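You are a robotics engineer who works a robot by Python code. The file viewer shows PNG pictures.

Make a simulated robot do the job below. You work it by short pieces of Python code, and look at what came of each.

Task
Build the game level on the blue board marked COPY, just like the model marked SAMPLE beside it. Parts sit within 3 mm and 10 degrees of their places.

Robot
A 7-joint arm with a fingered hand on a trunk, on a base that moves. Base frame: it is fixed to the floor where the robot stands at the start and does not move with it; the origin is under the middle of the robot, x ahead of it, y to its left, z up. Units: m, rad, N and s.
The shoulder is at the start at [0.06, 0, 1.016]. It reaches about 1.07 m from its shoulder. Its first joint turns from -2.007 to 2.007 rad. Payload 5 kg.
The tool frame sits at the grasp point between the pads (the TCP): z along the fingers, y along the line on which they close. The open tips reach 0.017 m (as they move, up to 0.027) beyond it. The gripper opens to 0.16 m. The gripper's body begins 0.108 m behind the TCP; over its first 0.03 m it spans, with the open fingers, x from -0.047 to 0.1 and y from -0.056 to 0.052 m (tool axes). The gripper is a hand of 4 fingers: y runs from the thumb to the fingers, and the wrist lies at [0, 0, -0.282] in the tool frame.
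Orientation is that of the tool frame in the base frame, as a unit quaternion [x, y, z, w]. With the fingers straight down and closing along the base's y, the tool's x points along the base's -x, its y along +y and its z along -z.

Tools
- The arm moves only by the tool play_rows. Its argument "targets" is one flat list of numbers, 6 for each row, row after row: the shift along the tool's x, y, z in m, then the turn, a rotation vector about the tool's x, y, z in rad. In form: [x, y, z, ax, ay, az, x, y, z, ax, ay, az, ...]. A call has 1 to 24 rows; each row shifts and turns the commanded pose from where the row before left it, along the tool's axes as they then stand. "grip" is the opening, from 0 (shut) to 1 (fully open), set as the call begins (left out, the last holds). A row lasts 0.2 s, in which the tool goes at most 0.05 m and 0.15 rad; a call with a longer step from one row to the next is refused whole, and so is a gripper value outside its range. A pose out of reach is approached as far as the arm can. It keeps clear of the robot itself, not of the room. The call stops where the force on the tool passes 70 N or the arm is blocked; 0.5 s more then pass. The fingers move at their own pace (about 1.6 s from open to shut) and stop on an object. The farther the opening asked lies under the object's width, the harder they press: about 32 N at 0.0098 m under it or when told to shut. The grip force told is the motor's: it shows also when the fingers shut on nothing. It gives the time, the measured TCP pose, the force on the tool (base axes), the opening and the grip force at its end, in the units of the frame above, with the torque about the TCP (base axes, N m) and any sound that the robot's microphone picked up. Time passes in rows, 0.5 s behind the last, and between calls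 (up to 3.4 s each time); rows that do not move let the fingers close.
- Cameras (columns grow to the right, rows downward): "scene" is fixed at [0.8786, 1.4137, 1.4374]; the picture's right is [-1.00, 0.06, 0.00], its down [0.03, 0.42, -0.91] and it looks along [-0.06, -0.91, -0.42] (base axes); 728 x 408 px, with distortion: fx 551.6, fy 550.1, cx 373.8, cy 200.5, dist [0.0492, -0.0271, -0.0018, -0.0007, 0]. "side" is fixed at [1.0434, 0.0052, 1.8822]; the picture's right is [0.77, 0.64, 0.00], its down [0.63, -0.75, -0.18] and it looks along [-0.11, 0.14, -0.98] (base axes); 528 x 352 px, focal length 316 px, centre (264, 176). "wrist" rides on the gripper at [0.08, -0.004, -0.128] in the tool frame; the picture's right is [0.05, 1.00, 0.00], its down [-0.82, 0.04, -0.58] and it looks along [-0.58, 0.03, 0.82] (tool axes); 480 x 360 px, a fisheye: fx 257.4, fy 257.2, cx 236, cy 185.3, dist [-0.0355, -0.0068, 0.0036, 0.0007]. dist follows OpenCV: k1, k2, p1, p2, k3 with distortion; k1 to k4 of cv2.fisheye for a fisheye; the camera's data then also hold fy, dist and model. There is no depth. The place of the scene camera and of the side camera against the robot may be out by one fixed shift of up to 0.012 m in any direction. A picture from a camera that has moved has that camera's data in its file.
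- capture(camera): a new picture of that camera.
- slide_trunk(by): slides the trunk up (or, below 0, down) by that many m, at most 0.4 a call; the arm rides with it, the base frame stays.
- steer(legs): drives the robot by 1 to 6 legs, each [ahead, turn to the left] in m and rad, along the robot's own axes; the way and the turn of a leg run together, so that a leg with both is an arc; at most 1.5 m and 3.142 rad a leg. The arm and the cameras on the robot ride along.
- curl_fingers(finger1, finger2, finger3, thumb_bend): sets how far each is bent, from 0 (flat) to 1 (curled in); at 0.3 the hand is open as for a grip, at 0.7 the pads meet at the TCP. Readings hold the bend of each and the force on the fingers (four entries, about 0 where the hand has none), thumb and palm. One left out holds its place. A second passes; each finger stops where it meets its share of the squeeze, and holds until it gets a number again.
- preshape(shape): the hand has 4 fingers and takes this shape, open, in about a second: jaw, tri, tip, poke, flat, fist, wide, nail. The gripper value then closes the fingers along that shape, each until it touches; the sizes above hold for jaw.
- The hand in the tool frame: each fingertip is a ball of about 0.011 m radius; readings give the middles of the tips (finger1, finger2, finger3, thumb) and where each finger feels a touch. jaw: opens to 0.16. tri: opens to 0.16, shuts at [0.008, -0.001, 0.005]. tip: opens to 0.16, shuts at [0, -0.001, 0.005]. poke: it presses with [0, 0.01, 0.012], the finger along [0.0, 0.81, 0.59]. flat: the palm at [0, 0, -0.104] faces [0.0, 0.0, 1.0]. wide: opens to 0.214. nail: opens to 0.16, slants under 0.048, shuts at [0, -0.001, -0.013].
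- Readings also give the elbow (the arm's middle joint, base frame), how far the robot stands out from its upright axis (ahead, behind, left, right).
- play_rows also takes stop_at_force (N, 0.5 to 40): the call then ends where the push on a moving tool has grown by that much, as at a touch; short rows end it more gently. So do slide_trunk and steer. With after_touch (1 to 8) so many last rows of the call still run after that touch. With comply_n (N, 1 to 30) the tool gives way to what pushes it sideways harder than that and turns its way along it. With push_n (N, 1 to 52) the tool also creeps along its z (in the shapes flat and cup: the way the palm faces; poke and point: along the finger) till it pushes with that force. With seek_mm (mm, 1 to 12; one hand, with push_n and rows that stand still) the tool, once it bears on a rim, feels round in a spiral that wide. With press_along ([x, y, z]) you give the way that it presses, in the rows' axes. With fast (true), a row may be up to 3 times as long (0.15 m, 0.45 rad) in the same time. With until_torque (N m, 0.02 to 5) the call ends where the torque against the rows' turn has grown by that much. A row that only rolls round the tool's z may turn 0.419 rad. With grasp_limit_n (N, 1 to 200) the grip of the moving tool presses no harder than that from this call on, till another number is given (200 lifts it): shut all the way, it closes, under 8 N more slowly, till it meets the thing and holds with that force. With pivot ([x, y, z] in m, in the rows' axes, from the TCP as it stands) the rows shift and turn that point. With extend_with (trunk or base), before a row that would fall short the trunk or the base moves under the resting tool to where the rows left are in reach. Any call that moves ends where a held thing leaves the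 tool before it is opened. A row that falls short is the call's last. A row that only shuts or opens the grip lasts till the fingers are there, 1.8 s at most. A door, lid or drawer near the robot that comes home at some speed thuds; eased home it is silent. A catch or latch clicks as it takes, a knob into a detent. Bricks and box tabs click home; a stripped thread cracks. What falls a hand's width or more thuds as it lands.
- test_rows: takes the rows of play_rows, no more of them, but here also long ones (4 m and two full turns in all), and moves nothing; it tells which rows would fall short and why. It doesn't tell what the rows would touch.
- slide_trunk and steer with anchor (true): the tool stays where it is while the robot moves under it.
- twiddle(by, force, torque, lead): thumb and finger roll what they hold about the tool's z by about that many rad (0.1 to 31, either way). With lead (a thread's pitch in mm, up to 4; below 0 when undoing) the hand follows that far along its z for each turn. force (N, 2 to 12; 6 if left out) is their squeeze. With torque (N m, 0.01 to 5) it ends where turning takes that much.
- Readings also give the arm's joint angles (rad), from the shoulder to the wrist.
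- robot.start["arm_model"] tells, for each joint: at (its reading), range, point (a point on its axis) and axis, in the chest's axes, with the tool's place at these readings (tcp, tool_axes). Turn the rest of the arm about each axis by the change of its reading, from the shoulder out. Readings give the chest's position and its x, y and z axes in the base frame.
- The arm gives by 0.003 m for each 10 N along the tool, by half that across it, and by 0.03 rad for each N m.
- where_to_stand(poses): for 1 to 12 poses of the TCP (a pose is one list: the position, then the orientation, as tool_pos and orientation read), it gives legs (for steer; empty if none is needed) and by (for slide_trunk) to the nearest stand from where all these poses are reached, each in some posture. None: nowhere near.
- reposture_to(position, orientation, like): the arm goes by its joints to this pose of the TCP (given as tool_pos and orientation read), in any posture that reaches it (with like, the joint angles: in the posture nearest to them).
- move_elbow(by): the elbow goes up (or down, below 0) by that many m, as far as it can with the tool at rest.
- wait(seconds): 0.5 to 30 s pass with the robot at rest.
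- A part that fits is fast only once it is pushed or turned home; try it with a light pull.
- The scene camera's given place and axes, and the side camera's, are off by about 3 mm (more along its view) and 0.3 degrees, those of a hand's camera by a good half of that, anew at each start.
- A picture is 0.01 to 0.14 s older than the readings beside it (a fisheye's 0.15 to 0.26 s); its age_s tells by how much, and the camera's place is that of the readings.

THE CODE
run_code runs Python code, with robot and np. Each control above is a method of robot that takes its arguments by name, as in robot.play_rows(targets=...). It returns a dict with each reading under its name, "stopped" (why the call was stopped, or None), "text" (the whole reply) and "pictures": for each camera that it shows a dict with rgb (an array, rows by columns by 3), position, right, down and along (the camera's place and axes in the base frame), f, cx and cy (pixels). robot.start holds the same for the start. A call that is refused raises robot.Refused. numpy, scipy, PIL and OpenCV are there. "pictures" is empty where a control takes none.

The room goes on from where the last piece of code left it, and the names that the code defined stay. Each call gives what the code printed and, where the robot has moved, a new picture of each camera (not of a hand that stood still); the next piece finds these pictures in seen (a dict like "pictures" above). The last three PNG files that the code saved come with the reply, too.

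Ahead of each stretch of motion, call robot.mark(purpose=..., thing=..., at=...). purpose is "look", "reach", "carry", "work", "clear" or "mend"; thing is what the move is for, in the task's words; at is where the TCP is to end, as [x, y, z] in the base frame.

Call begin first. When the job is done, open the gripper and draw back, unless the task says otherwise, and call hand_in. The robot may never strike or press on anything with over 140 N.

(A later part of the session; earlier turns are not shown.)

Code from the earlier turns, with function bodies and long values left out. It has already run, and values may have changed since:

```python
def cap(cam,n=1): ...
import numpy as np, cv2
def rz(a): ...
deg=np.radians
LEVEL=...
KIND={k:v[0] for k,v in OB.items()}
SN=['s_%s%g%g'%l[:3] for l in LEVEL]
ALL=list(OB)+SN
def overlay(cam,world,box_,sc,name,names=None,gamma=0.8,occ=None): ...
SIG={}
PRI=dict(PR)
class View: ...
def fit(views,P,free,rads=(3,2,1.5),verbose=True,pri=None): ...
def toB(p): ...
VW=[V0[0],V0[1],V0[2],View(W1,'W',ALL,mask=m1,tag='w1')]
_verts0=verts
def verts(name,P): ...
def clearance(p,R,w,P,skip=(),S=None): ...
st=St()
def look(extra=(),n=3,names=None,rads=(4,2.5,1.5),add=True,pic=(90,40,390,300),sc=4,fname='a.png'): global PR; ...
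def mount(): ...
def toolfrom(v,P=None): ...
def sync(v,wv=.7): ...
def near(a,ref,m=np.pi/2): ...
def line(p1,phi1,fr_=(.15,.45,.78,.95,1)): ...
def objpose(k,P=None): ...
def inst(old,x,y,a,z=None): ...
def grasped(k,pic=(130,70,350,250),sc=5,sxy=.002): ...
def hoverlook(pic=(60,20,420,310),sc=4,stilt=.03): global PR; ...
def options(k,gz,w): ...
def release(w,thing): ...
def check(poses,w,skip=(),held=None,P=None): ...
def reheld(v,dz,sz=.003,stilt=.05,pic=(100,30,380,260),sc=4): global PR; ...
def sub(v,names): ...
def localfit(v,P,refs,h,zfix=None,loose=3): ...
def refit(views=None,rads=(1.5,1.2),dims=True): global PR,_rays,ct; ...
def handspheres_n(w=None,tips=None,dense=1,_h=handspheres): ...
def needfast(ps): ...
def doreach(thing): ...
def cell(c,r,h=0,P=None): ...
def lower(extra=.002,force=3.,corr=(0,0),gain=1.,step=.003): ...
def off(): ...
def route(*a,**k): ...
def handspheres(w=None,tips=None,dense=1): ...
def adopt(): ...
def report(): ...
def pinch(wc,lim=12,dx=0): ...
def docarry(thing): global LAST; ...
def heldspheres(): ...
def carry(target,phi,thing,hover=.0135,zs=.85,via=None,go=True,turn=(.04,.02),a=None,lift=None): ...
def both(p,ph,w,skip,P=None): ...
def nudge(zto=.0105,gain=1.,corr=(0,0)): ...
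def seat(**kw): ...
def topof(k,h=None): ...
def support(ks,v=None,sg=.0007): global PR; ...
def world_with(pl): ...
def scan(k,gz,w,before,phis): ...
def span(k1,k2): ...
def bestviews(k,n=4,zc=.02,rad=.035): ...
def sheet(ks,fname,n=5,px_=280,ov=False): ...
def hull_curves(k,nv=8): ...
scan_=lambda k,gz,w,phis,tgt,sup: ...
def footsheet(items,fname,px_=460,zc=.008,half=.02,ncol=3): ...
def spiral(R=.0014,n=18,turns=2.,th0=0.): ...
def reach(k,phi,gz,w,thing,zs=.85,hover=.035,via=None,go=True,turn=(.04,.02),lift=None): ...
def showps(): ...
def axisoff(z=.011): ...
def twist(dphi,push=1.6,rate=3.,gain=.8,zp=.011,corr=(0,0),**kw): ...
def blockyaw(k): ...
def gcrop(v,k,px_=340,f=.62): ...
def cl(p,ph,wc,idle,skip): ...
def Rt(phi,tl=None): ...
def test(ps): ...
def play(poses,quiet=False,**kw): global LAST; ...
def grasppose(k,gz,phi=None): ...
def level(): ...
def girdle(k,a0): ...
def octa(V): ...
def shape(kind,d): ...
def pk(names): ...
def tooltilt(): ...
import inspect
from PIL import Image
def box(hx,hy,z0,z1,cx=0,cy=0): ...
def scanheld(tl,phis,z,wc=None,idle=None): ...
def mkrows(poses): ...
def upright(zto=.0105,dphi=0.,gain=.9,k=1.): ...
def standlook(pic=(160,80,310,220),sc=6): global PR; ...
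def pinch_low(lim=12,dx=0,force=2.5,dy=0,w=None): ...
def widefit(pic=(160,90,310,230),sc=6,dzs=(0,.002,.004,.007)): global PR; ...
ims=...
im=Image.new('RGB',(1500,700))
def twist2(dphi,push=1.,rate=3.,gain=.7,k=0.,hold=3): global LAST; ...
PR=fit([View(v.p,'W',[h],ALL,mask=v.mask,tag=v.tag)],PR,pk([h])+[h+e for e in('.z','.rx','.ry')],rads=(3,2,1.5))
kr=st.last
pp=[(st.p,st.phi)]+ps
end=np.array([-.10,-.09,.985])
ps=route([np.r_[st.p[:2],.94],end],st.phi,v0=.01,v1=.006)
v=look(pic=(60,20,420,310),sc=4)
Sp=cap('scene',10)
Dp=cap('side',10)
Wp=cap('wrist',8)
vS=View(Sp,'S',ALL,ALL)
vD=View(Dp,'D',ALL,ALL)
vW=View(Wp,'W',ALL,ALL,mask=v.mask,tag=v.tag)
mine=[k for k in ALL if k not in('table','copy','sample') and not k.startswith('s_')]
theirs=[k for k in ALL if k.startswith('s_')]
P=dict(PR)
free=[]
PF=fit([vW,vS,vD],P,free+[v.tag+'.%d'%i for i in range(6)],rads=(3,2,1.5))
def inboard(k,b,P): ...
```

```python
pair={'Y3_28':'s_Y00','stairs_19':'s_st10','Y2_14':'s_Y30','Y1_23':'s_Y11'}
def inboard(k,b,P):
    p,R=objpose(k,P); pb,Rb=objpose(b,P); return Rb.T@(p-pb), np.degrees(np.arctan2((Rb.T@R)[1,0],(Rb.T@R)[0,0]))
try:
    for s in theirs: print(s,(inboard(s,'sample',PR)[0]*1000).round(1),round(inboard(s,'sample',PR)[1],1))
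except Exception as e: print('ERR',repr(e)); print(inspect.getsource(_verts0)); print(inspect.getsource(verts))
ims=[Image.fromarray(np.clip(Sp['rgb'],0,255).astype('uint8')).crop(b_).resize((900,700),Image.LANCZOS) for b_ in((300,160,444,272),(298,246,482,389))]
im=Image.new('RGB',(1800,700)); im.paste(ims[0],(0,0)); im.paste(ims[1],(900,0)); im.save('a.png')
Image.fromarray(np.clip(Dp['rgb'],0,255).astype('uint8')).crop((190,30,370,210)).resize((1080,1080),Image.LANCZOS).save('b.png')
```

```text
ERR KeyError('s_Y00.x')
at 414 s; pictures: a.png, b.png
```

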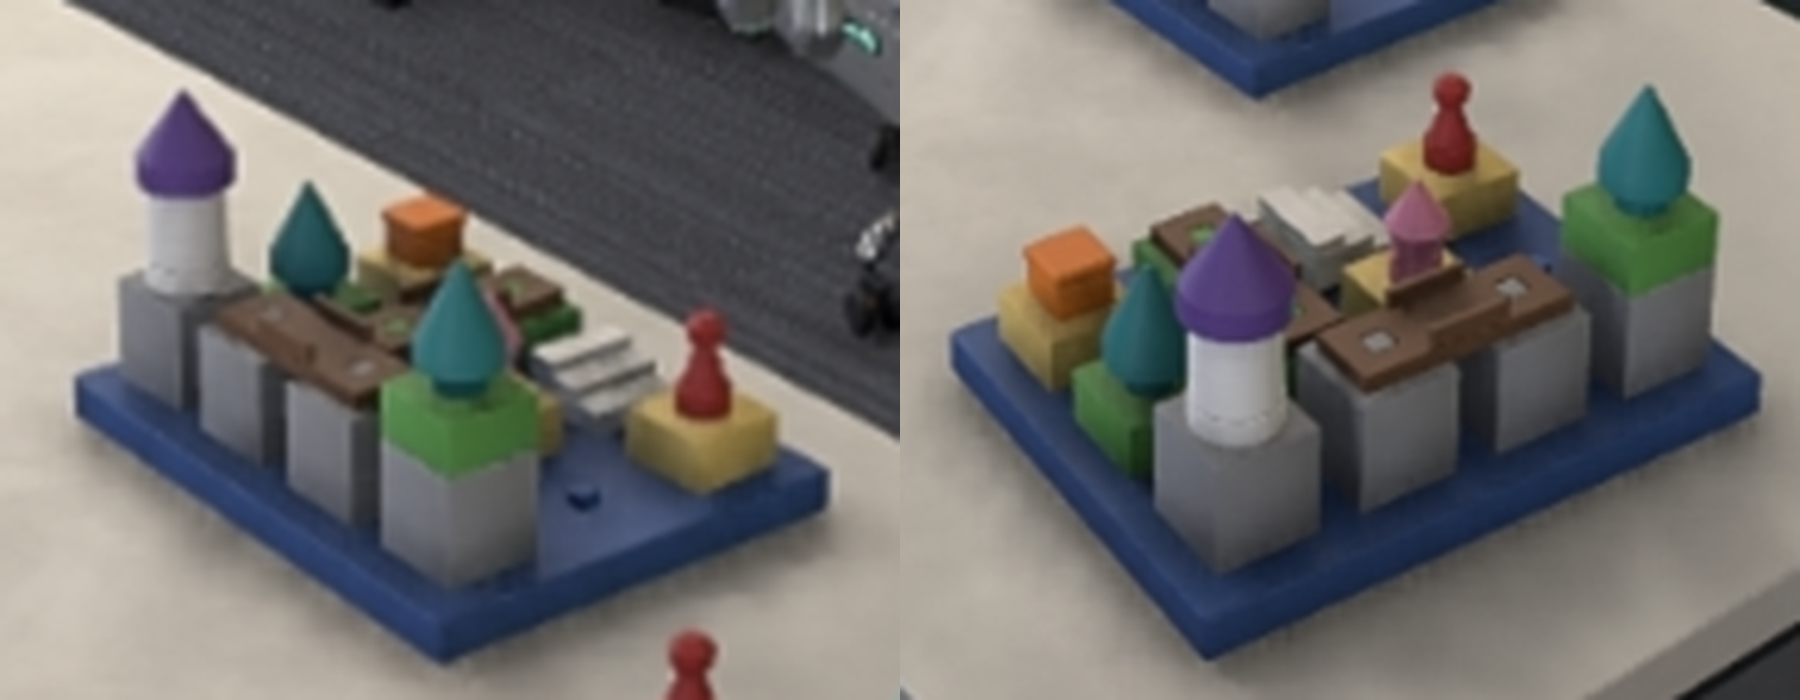

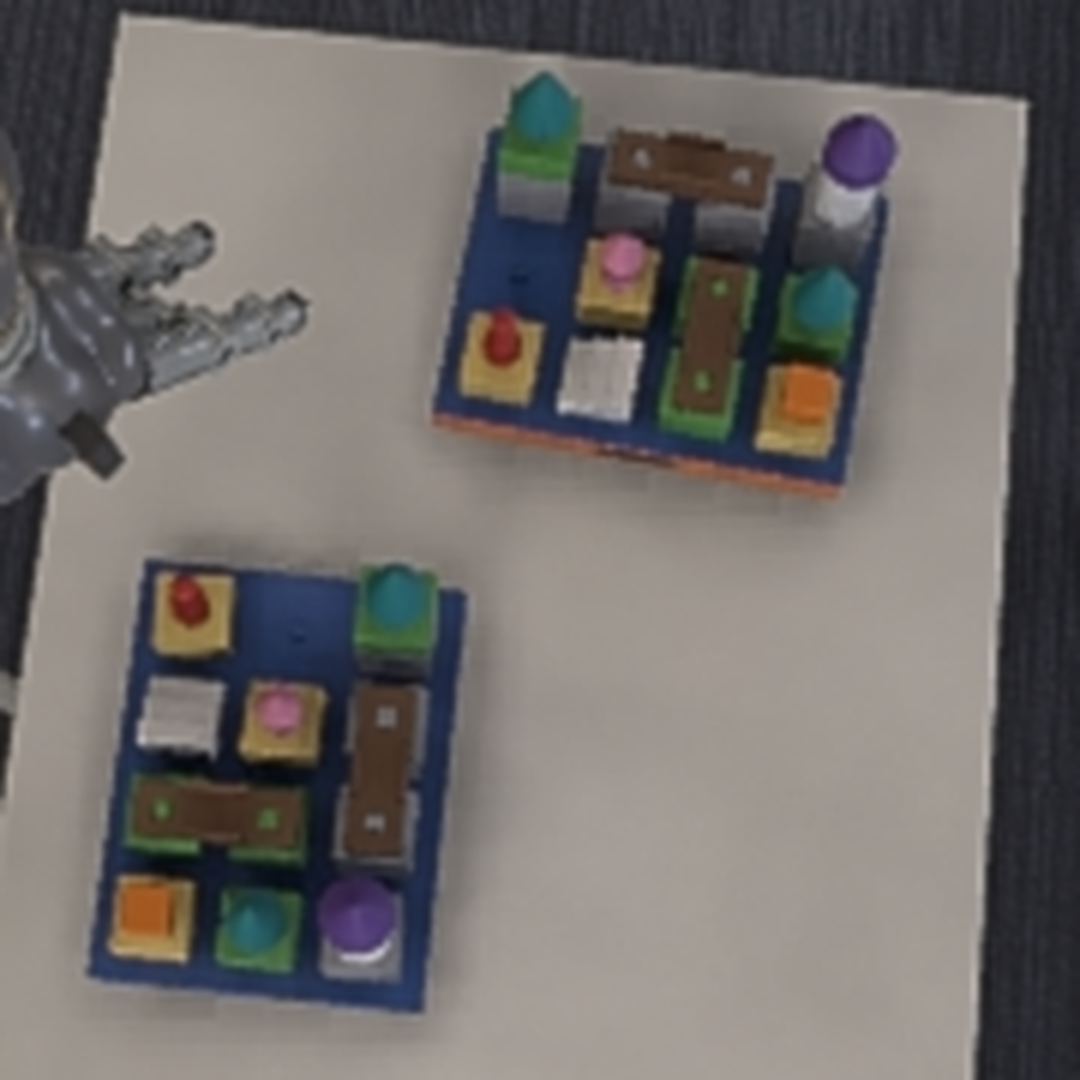

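```python
def want(s):
    n,c,r,kind,hs,a=LEVEL[SN.index(s)]
    return np.array([(c-1.5)*PR['pitch'],(r-1)*PR['pitch'],PR['BT']+sum(PR[h] for h in hs)]),np.degrees(a),kind
seen_=set()
for k in mine:
    p,a=inboard(k,'copy',PF)
    s=min((np.linalg.norm(want(s)[0]-p),s) for s in theirs if want(s)[2]==KIND[k])[1]; ps_,as_,_=want(s); seen_.add(s)
    per={'stairs':360,'bridge':180,'low':90,'tall':90,'chest':90,'pink':45}.get(KIND[k])
    print('%-10s %-9s d mm %s |%.1f| yaw %s'%(k,s,((p-ps_)*1000).round(1),np.linalg.norm(p-ps_)*1000,'round' if per is None else '%.1f'%((a-as_+per/2)%per-per/2)))
print('matched',len(seen_),'of',len(theirs))
Pc=dict(PR); Pc['sample.x'],Pc['sample.y'],Pc['sample.a']=PR['copy.x'],PR['copy.y'],PR['copy.a']
Vs={k:verts(k,PR) for k in theirs+['sample','copy']}; Vs.update({'c'+k:verts(k,Pc) for k in theirs})
overlay(vS.cam(PR),Vs,(295,165,485,390),6,'a.png')
overlay(vW.cam(PF),Vs,(100,55,320,290),5,'b.png')
```

```text
Y1_23      s_Y11     d mm [-0.2 -0.5  1.8] |1.9| yaw -0.5
Y2_14      s_Y30     d mm [0.2 0.6 1.1] |1.3| yaw 0.7
Y3_28      s_Y00     d mm [ 0.2 -0.   1.2] |1.2| yaw 2.6
G1b_4      s_G31     d mm [-0.   0.5  0.6] |0.8| yaw -1.3
G2_33      s_G21     d mm [-0.2 -0.6  1.6] |1.7| yaw -0.3
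G3_39      s_G20     d mm [ 0.2 -0.3  2.1] |2.1| yaw 0.7
G4_62      s_G02     d mm [ 0.2 -0.4  1.2] |1.3| yaw 0.1
S1_44      s_S32     d mm [-0.1 -0.3  0.8] |0.8| yaw 3.4
S2_48      s_S22     d mm [0.  0.1 0.8] |0.8| yaw 0.4
S3_52      s_S12     d mm [ 0.2 -0.1  0.7] |0.7| yaw -0.0
S4_57      s_S02     d mm [ 0.5 -0.3  1.3] |1.4| yaw -0.5
tree1_127  s_tree02  d mm [0.5 0.1 1.5] |1.6| yaw round
tree2_88   s_tree31  d mm [-1.1  0.4  1.9] |2.2| yaw round
pink_117   s_pink11  d mm [-0.8 -0.7  2.8] |3.0| yaw 0.2
red_132    s_red00   d mm [ 0.1 -0.2  2. ] |2.0| yaw round
roof_106   s_roof32  d mm [-0.6 -0.2 -0.2] |0.6| yaw round
tower_93   s_tower32 d mm [-1.5 -1.  -0.3] |1.8| yaw round
chest_76   s_chest30 d mm [-0.1  0.2  4. ] |4.0| yaw 1.1
stairs_19  s_st10    d mm [0.4 0.7 1.1] |1.4| yaw 0.3
br1_67     s_br1.52  d mm [0.5 0.9 0.6] |1.2| yaw 0.2
br2_71     s_br20.5  d mm [0.3 0.2 2. ] |2.0| yaw 1.0
matched 21 of 21
at 414 s; pictures: a.png, b.png
```

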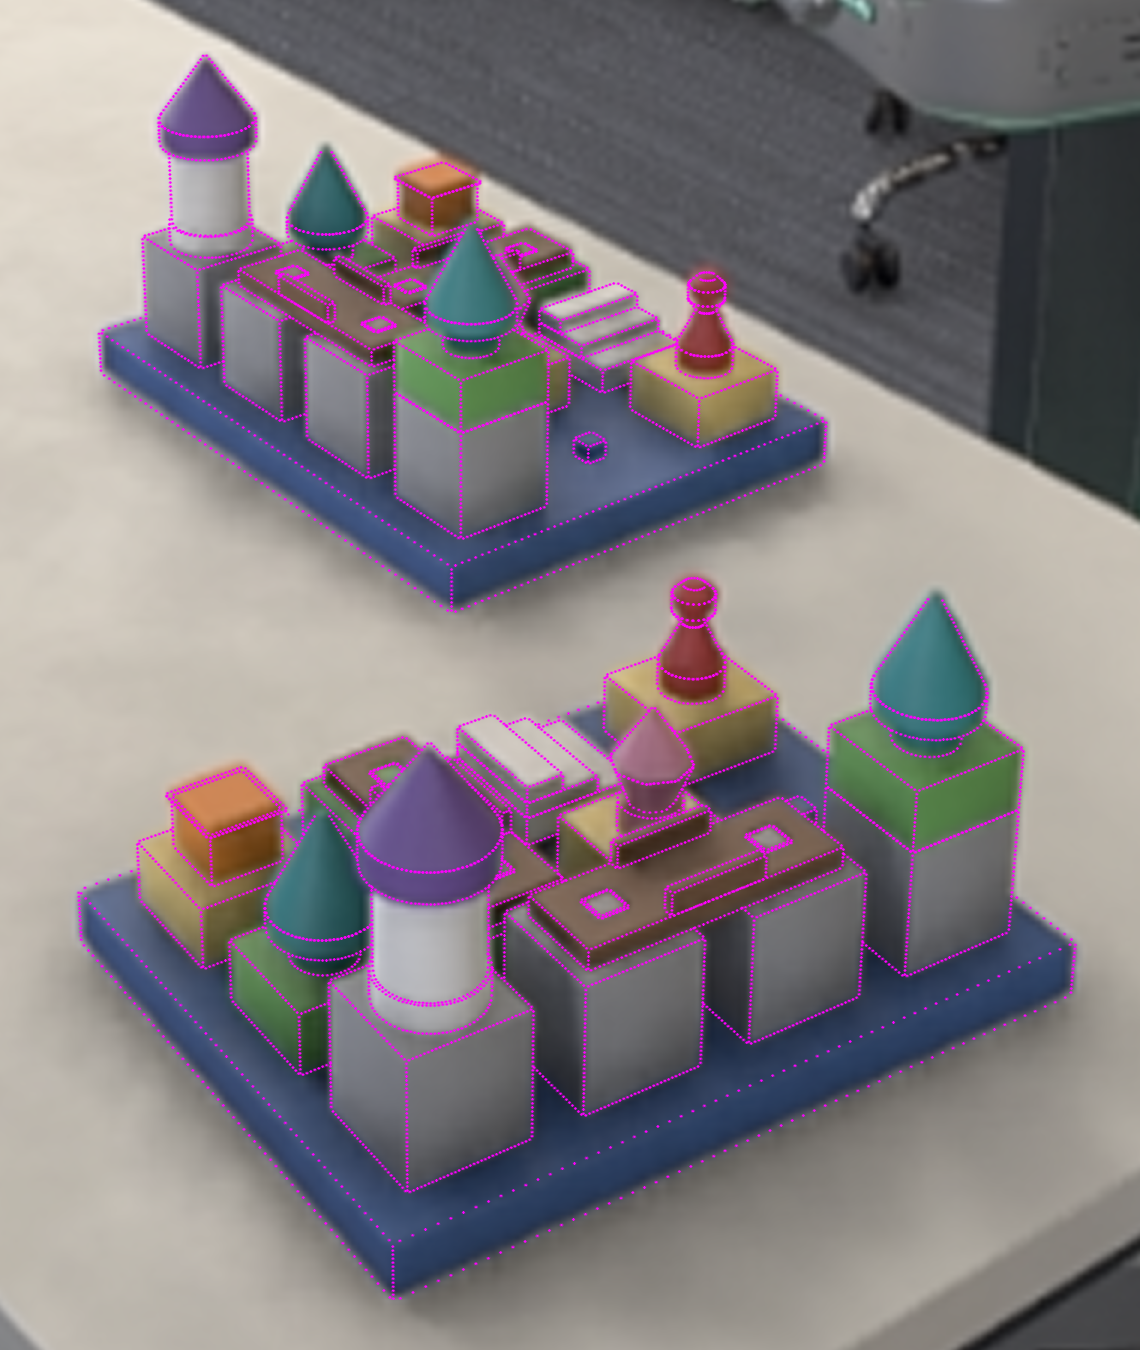

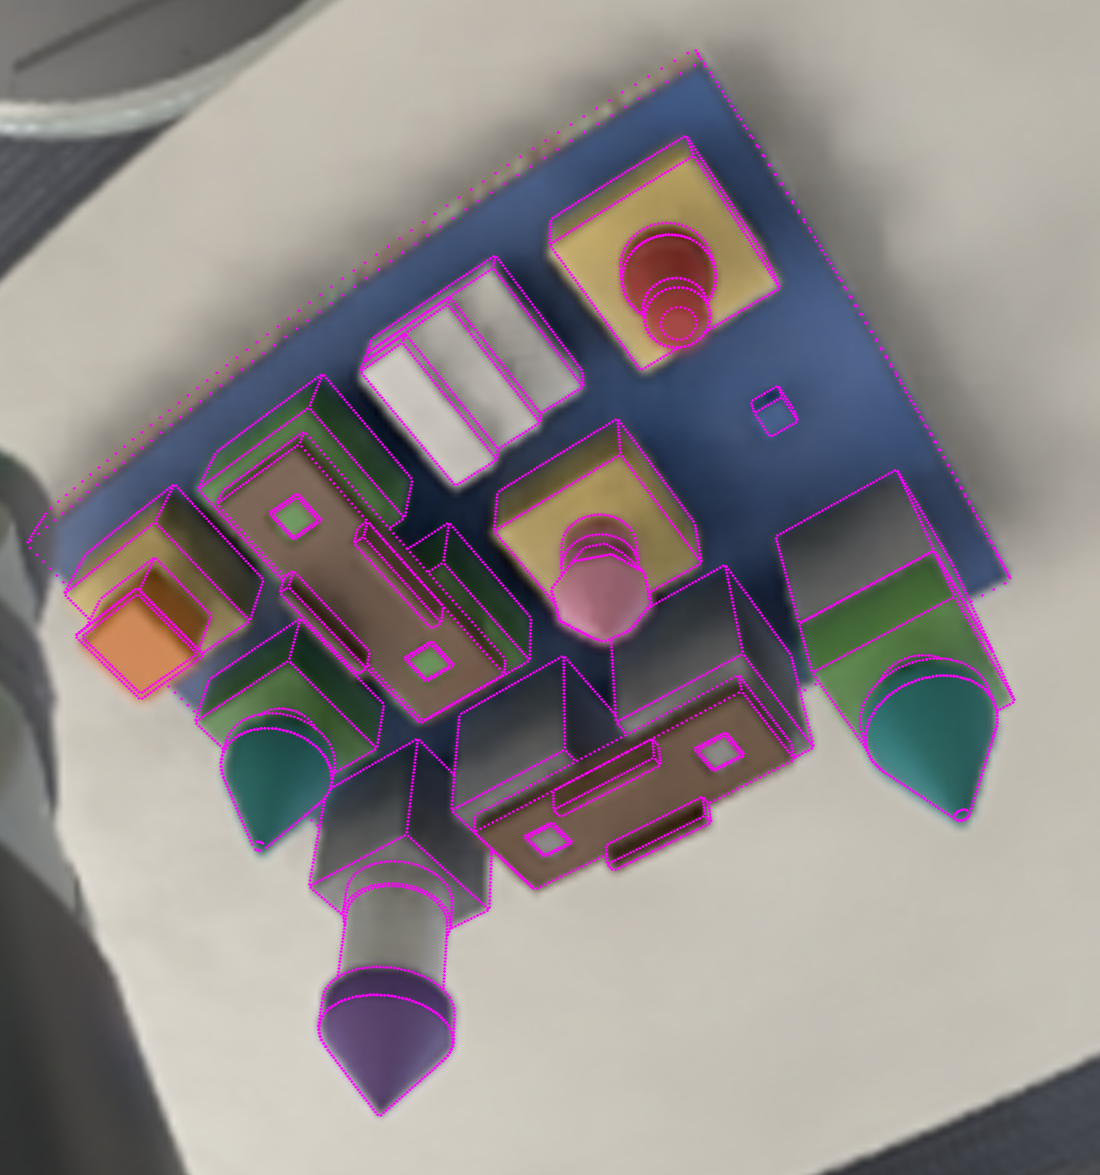

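```python
print(LEVEL); print({k:round(PR[k]*1000,2) for k in ('BT','cw','cw1','cl1','cz0','cz1') if k in PR},{h:round(PR[h]*1000,2) for L_ in LEVEL for h in L_[4]})
print('chest z',objpose('chest_76')[0][2],'block z',objpose('Y2_14')[0][2],PR['zt']+PR['BT'])
cv=[x for x in VW if 'chest_76' in x.present and x.c=='W']; print([x.tag for x in cv])
def zfit(ks,views,P=None,extra=()):
    P=dict(P or PR); fr_=[]
    for k in ks:
        for e,sg in (('.x',.003),('.y',.003),('.z',.005),('.a',.1)): PRI[k+e]=P[k+e]; SIG[k+e]=sg; fr_.append(k+e)
    vs=[View(x.p,x.c,ks,x.present,mask=x.mask,tag=x.tag) for x in views]
    P=fit(vs,P,fr_+list(extra),rads=(3,2,1.5))
    for k in ks: print('  ',k,(inboard(k,'copy',P)[0]*1000).round(2),'sd z %.2f'%(fit.sd[k+'.z']*1000))
    return P
Pz=zfit(['chest_76','Y2_14'],cv)
Pz2=zfit(['chest_76','Y2_14'],cv[len(cv)//2:])
```

```text
[('Y', 0, 0, 'low', [], 0), ('st', 1, 0, 'stairs', [], 0), ('G', 2, 0, 'low', [], 0), ('Y', 3, 0, 'low', [], 0), ('Y', 1, 1, 'low', [], 0), ('G', 2, 1, 'low', [], 0), ('G', 3, 1, 'low', [], 0), ('S', 0, 2, 'tall', [], 0), ('S', 1, 2, 'tall', [], 0), ('S', 2, 2, 'tall', [], 0), ('S', 3, 2, 'tall', [], 0), ('red', 0, 0, 'red', ['h1'], 0), ('chest', 3, 0, 'chest', ['h1'], 0), ('pink', 1, 1, 'pink', ['h1'], 0), ('tree', 3, 1, 'tree', ['h1'], 0), ('br', 2, 0.5, 'bridge', ['h1'], 1.5707963267948966), ('br', 1.5, 2, 'bridge', ['h2'], 0), ('G', 0, 2, 'low', ['h2'], 0), ('tree', 0, 2, 'tree', ['h2', 'h1'], 0), ('tower', 3, 2, 'tower', ['h2'], 0), ('roof', 3, 2, 'roof', ['h2', 'wz'], 0)]
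{'BT': np.float64(21.02), 'cw': np.float64(13.01), 'cw1': 14.5, 'cl1': np.float64(14.6), 'cz0': np.float64(19.91), 'cz1': np.float64(20.12)} {'h1': np.float64(23.05), 'h2': np.float64(47.59), 'wz': np.float64(47.34)}
chest z 0.7957162135294282 block z 0.7721498814284887 0.7710162135294283
['w80', 'w81', 'w82', 'w83', 'w84', 'w85', 'w88', 'w89', 'w90', 'w91', 'w92', 'w93', 'w94', 'w95', 'w96', 'w97', 'w98', 'w99', 'w100', 'w101', 'w109', 'w110', 'w111', 'w112', 'w113', 'w114', 'w115', 'w117', 'w118', 'w119', 'w120', 'w121', 'w122', 'w123', 'w124', 'w125', 'w126', 'w127', 'w128', 'w129', 'w130', 'w131', 'w132', 'w133', 'w134', 'w135', 'w136', 'w137', 'w138', 'w139', 'w140', 'w141', 'w142', 'w143', 'w144', 'w145', 'w146', 'w147']
n 8629 median |e| 0.46
   chest_76 [ 93.14 -61.8   46.7 ] sd z 0.03
   Y2_14 [ 92.98 -61.84  21.48] sd z 0.04
n 3541 median |e| 0.333
   chest_76 [ 94.24 -61.63  45.99] sd z 0.08
   Y2_14 [ 92.9  -61.87  21.54] sd z 0.09
at 414 s; pictures: none, as the robot has not moved
```

```python
def tmp(s,name,P):
    p,a,kind=want(s); q=np.array([P['sample.x'],P['sample.y'],P['zt']])+rz(P['sample.a'])@p; KIND[name]=kind
    for e,x in zip(('.x','.y','.z','.a','.rx','.ry'),[*q,P['sample.a']+np.radians(a),0.,0.]): P[name+e]=PRI[name+e]=float(x); SIG[name+e]=.003
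def samplefit(ss,views):
    P=dict(PR); ks=['T'+s for s in ss]; fr_=[]
    for s,k in zip(ss,ks):
        tmp(s,k,P); SIG[k+'.z']=.005; SIG[k+'.a']=.1; fr_+=[k+e for e in('.x','.y','.z','.a')]
    vs=[View(x.p,x.c,ks,[n for n in x.present if n not in ss]+ks,mask=x.mask,tag=x.tag) for x in views]
    P=fit(vs,P,fr_,rads=(3,2,1.5))
    for k in ks: print('  ',k,(inboard(k,'sample',P)[0]*1000).round(2),'sd z %.2f'%(fit.sd[k+'.z']*1000))
    return P
wv=[x for x in VW if x.c=='W']
print('sample, hand views'); samplefit(['s_chest30','s_Y30'],wv[::2])
print('sample, fixed views'); samplefit(['s_chest30','s_Y30','s_pink11','s_Y11','s_red00','s_Y00'],[vS,vD])
print('copy, fixed views'); zfit(['chest_76','Y2_14','pink_117','Y1_23','red_132','Y3_28'],[vS,vD])
print('copy gem, tree, pawn: hand views'); zfit(['pink_117','Y1_23'],[x for x in wv if 'pink_117' in x.present]); zfit(['tree1_127','G4_62','red_132','Y3_28'],[x for x in wv if 'red_132' in x.present]); zfit(['tree2_88','G1b_4'],[x for x in wv if 'tree2_88' in x.present][-30:])
for x,nm in ((cv[2],'a.png'),(cv[-28],'b.png')):
    c_=x.cam(PR); print(x.tag)
vv_=[x for x in cv if x.tag in('w80','w82','w90','w124')]
im=Image.new('RGB',(1440,1080))
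for i,x in enumerate(vv_): im.paste(Image.fromarray(np.clip(x.p['rgb'],0,255).astype('uint8')).resize((720,540),Image.LANCZOS),(720*(i%2),540*(i//2)))
im.save('a.png')
```

```text
sample, hand views
n 577 median |e| 0.353
   Ts_chest30 [ 92.55 -62.18  46.13] sd z 0.26
   Ts_Y30 [ 93.87 -61.3   20.3 ] sd z 0.16
sample, fixed views
n 773 median |e| 0.234
   Ts_chest30 [ 93.26 -62.48  46.61] sd z 0.38
   Ts_Y30 [ 92.76 -61.64  21.39] sd z 0.52
   Ts_pink11 [-31.04   0.57  45.08] sd z 0.35
   Ts_Y11 [-31.42  -0.28  21.33] sd z 0.51
   Ts_red00 [-93.19 -61.61  45.06] sd z 0.29
   Ts_Y00 [-93.07 -61.86  21.62] sd z 0.44
copy, fixed views
n 658 median |e| 0.298
   chest_76 [ 92.65 -62.97  47.39] sd z 0.49
   Y2_14 [ 93.71 -61.55  22.26] sd z 0.75
   pink_117 [-33.61   0.02  46.5 ] sd z 0.68
   Y1_23 [-31.36  -0.43  22.52] sd z 0.79
   red_132 [-93.27 -62.35  45.94] sd z 0.29
   Y3_28 [-92.72 -62.29  21.8 ] sd z 0.46
copy gem, tree, pawn: hand views
n 4404 median |e| 0.194
   pink_117 [-31.46  -0.67  45.69] sd z 0.04
   Y1_23 [-31.05  -0.45  21.96] sd z 0.05
n 1083 median |e| 0.211
   tree1_127 [-92.63  61.4   93.22] sd z 0.49
   G4_62 [-92.78  61.32  69.56] sd z 0.34
   red_132 [-92.88 -62.7   46.83] sd z 0.29
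   Y3_28 [-92.72 -62.35  22.56] sd z 0.39
n 6003 median |e| 0.242
   tree2_88 [92.21  0.22 45.9 ] sd z 0.04
   G1b_4 [92.55  0.12 21.54] sd z 0.07
w82
w120
at 414 s; pictures: a.png
```

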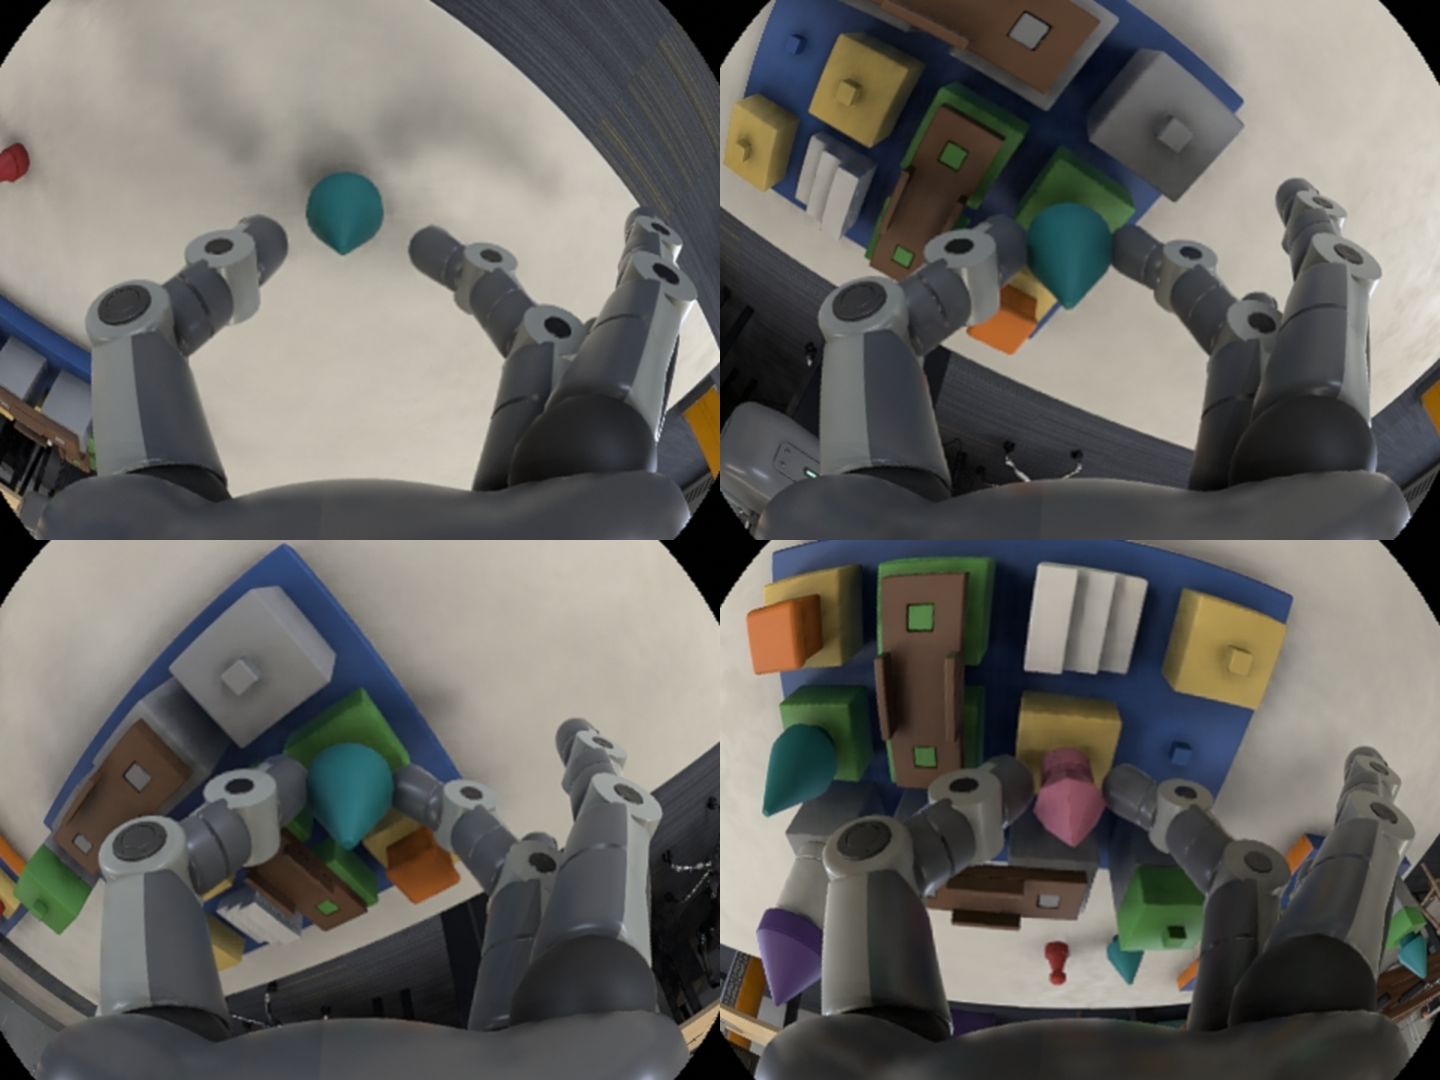

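Request:
hand_in()

```text
Handed in.
```

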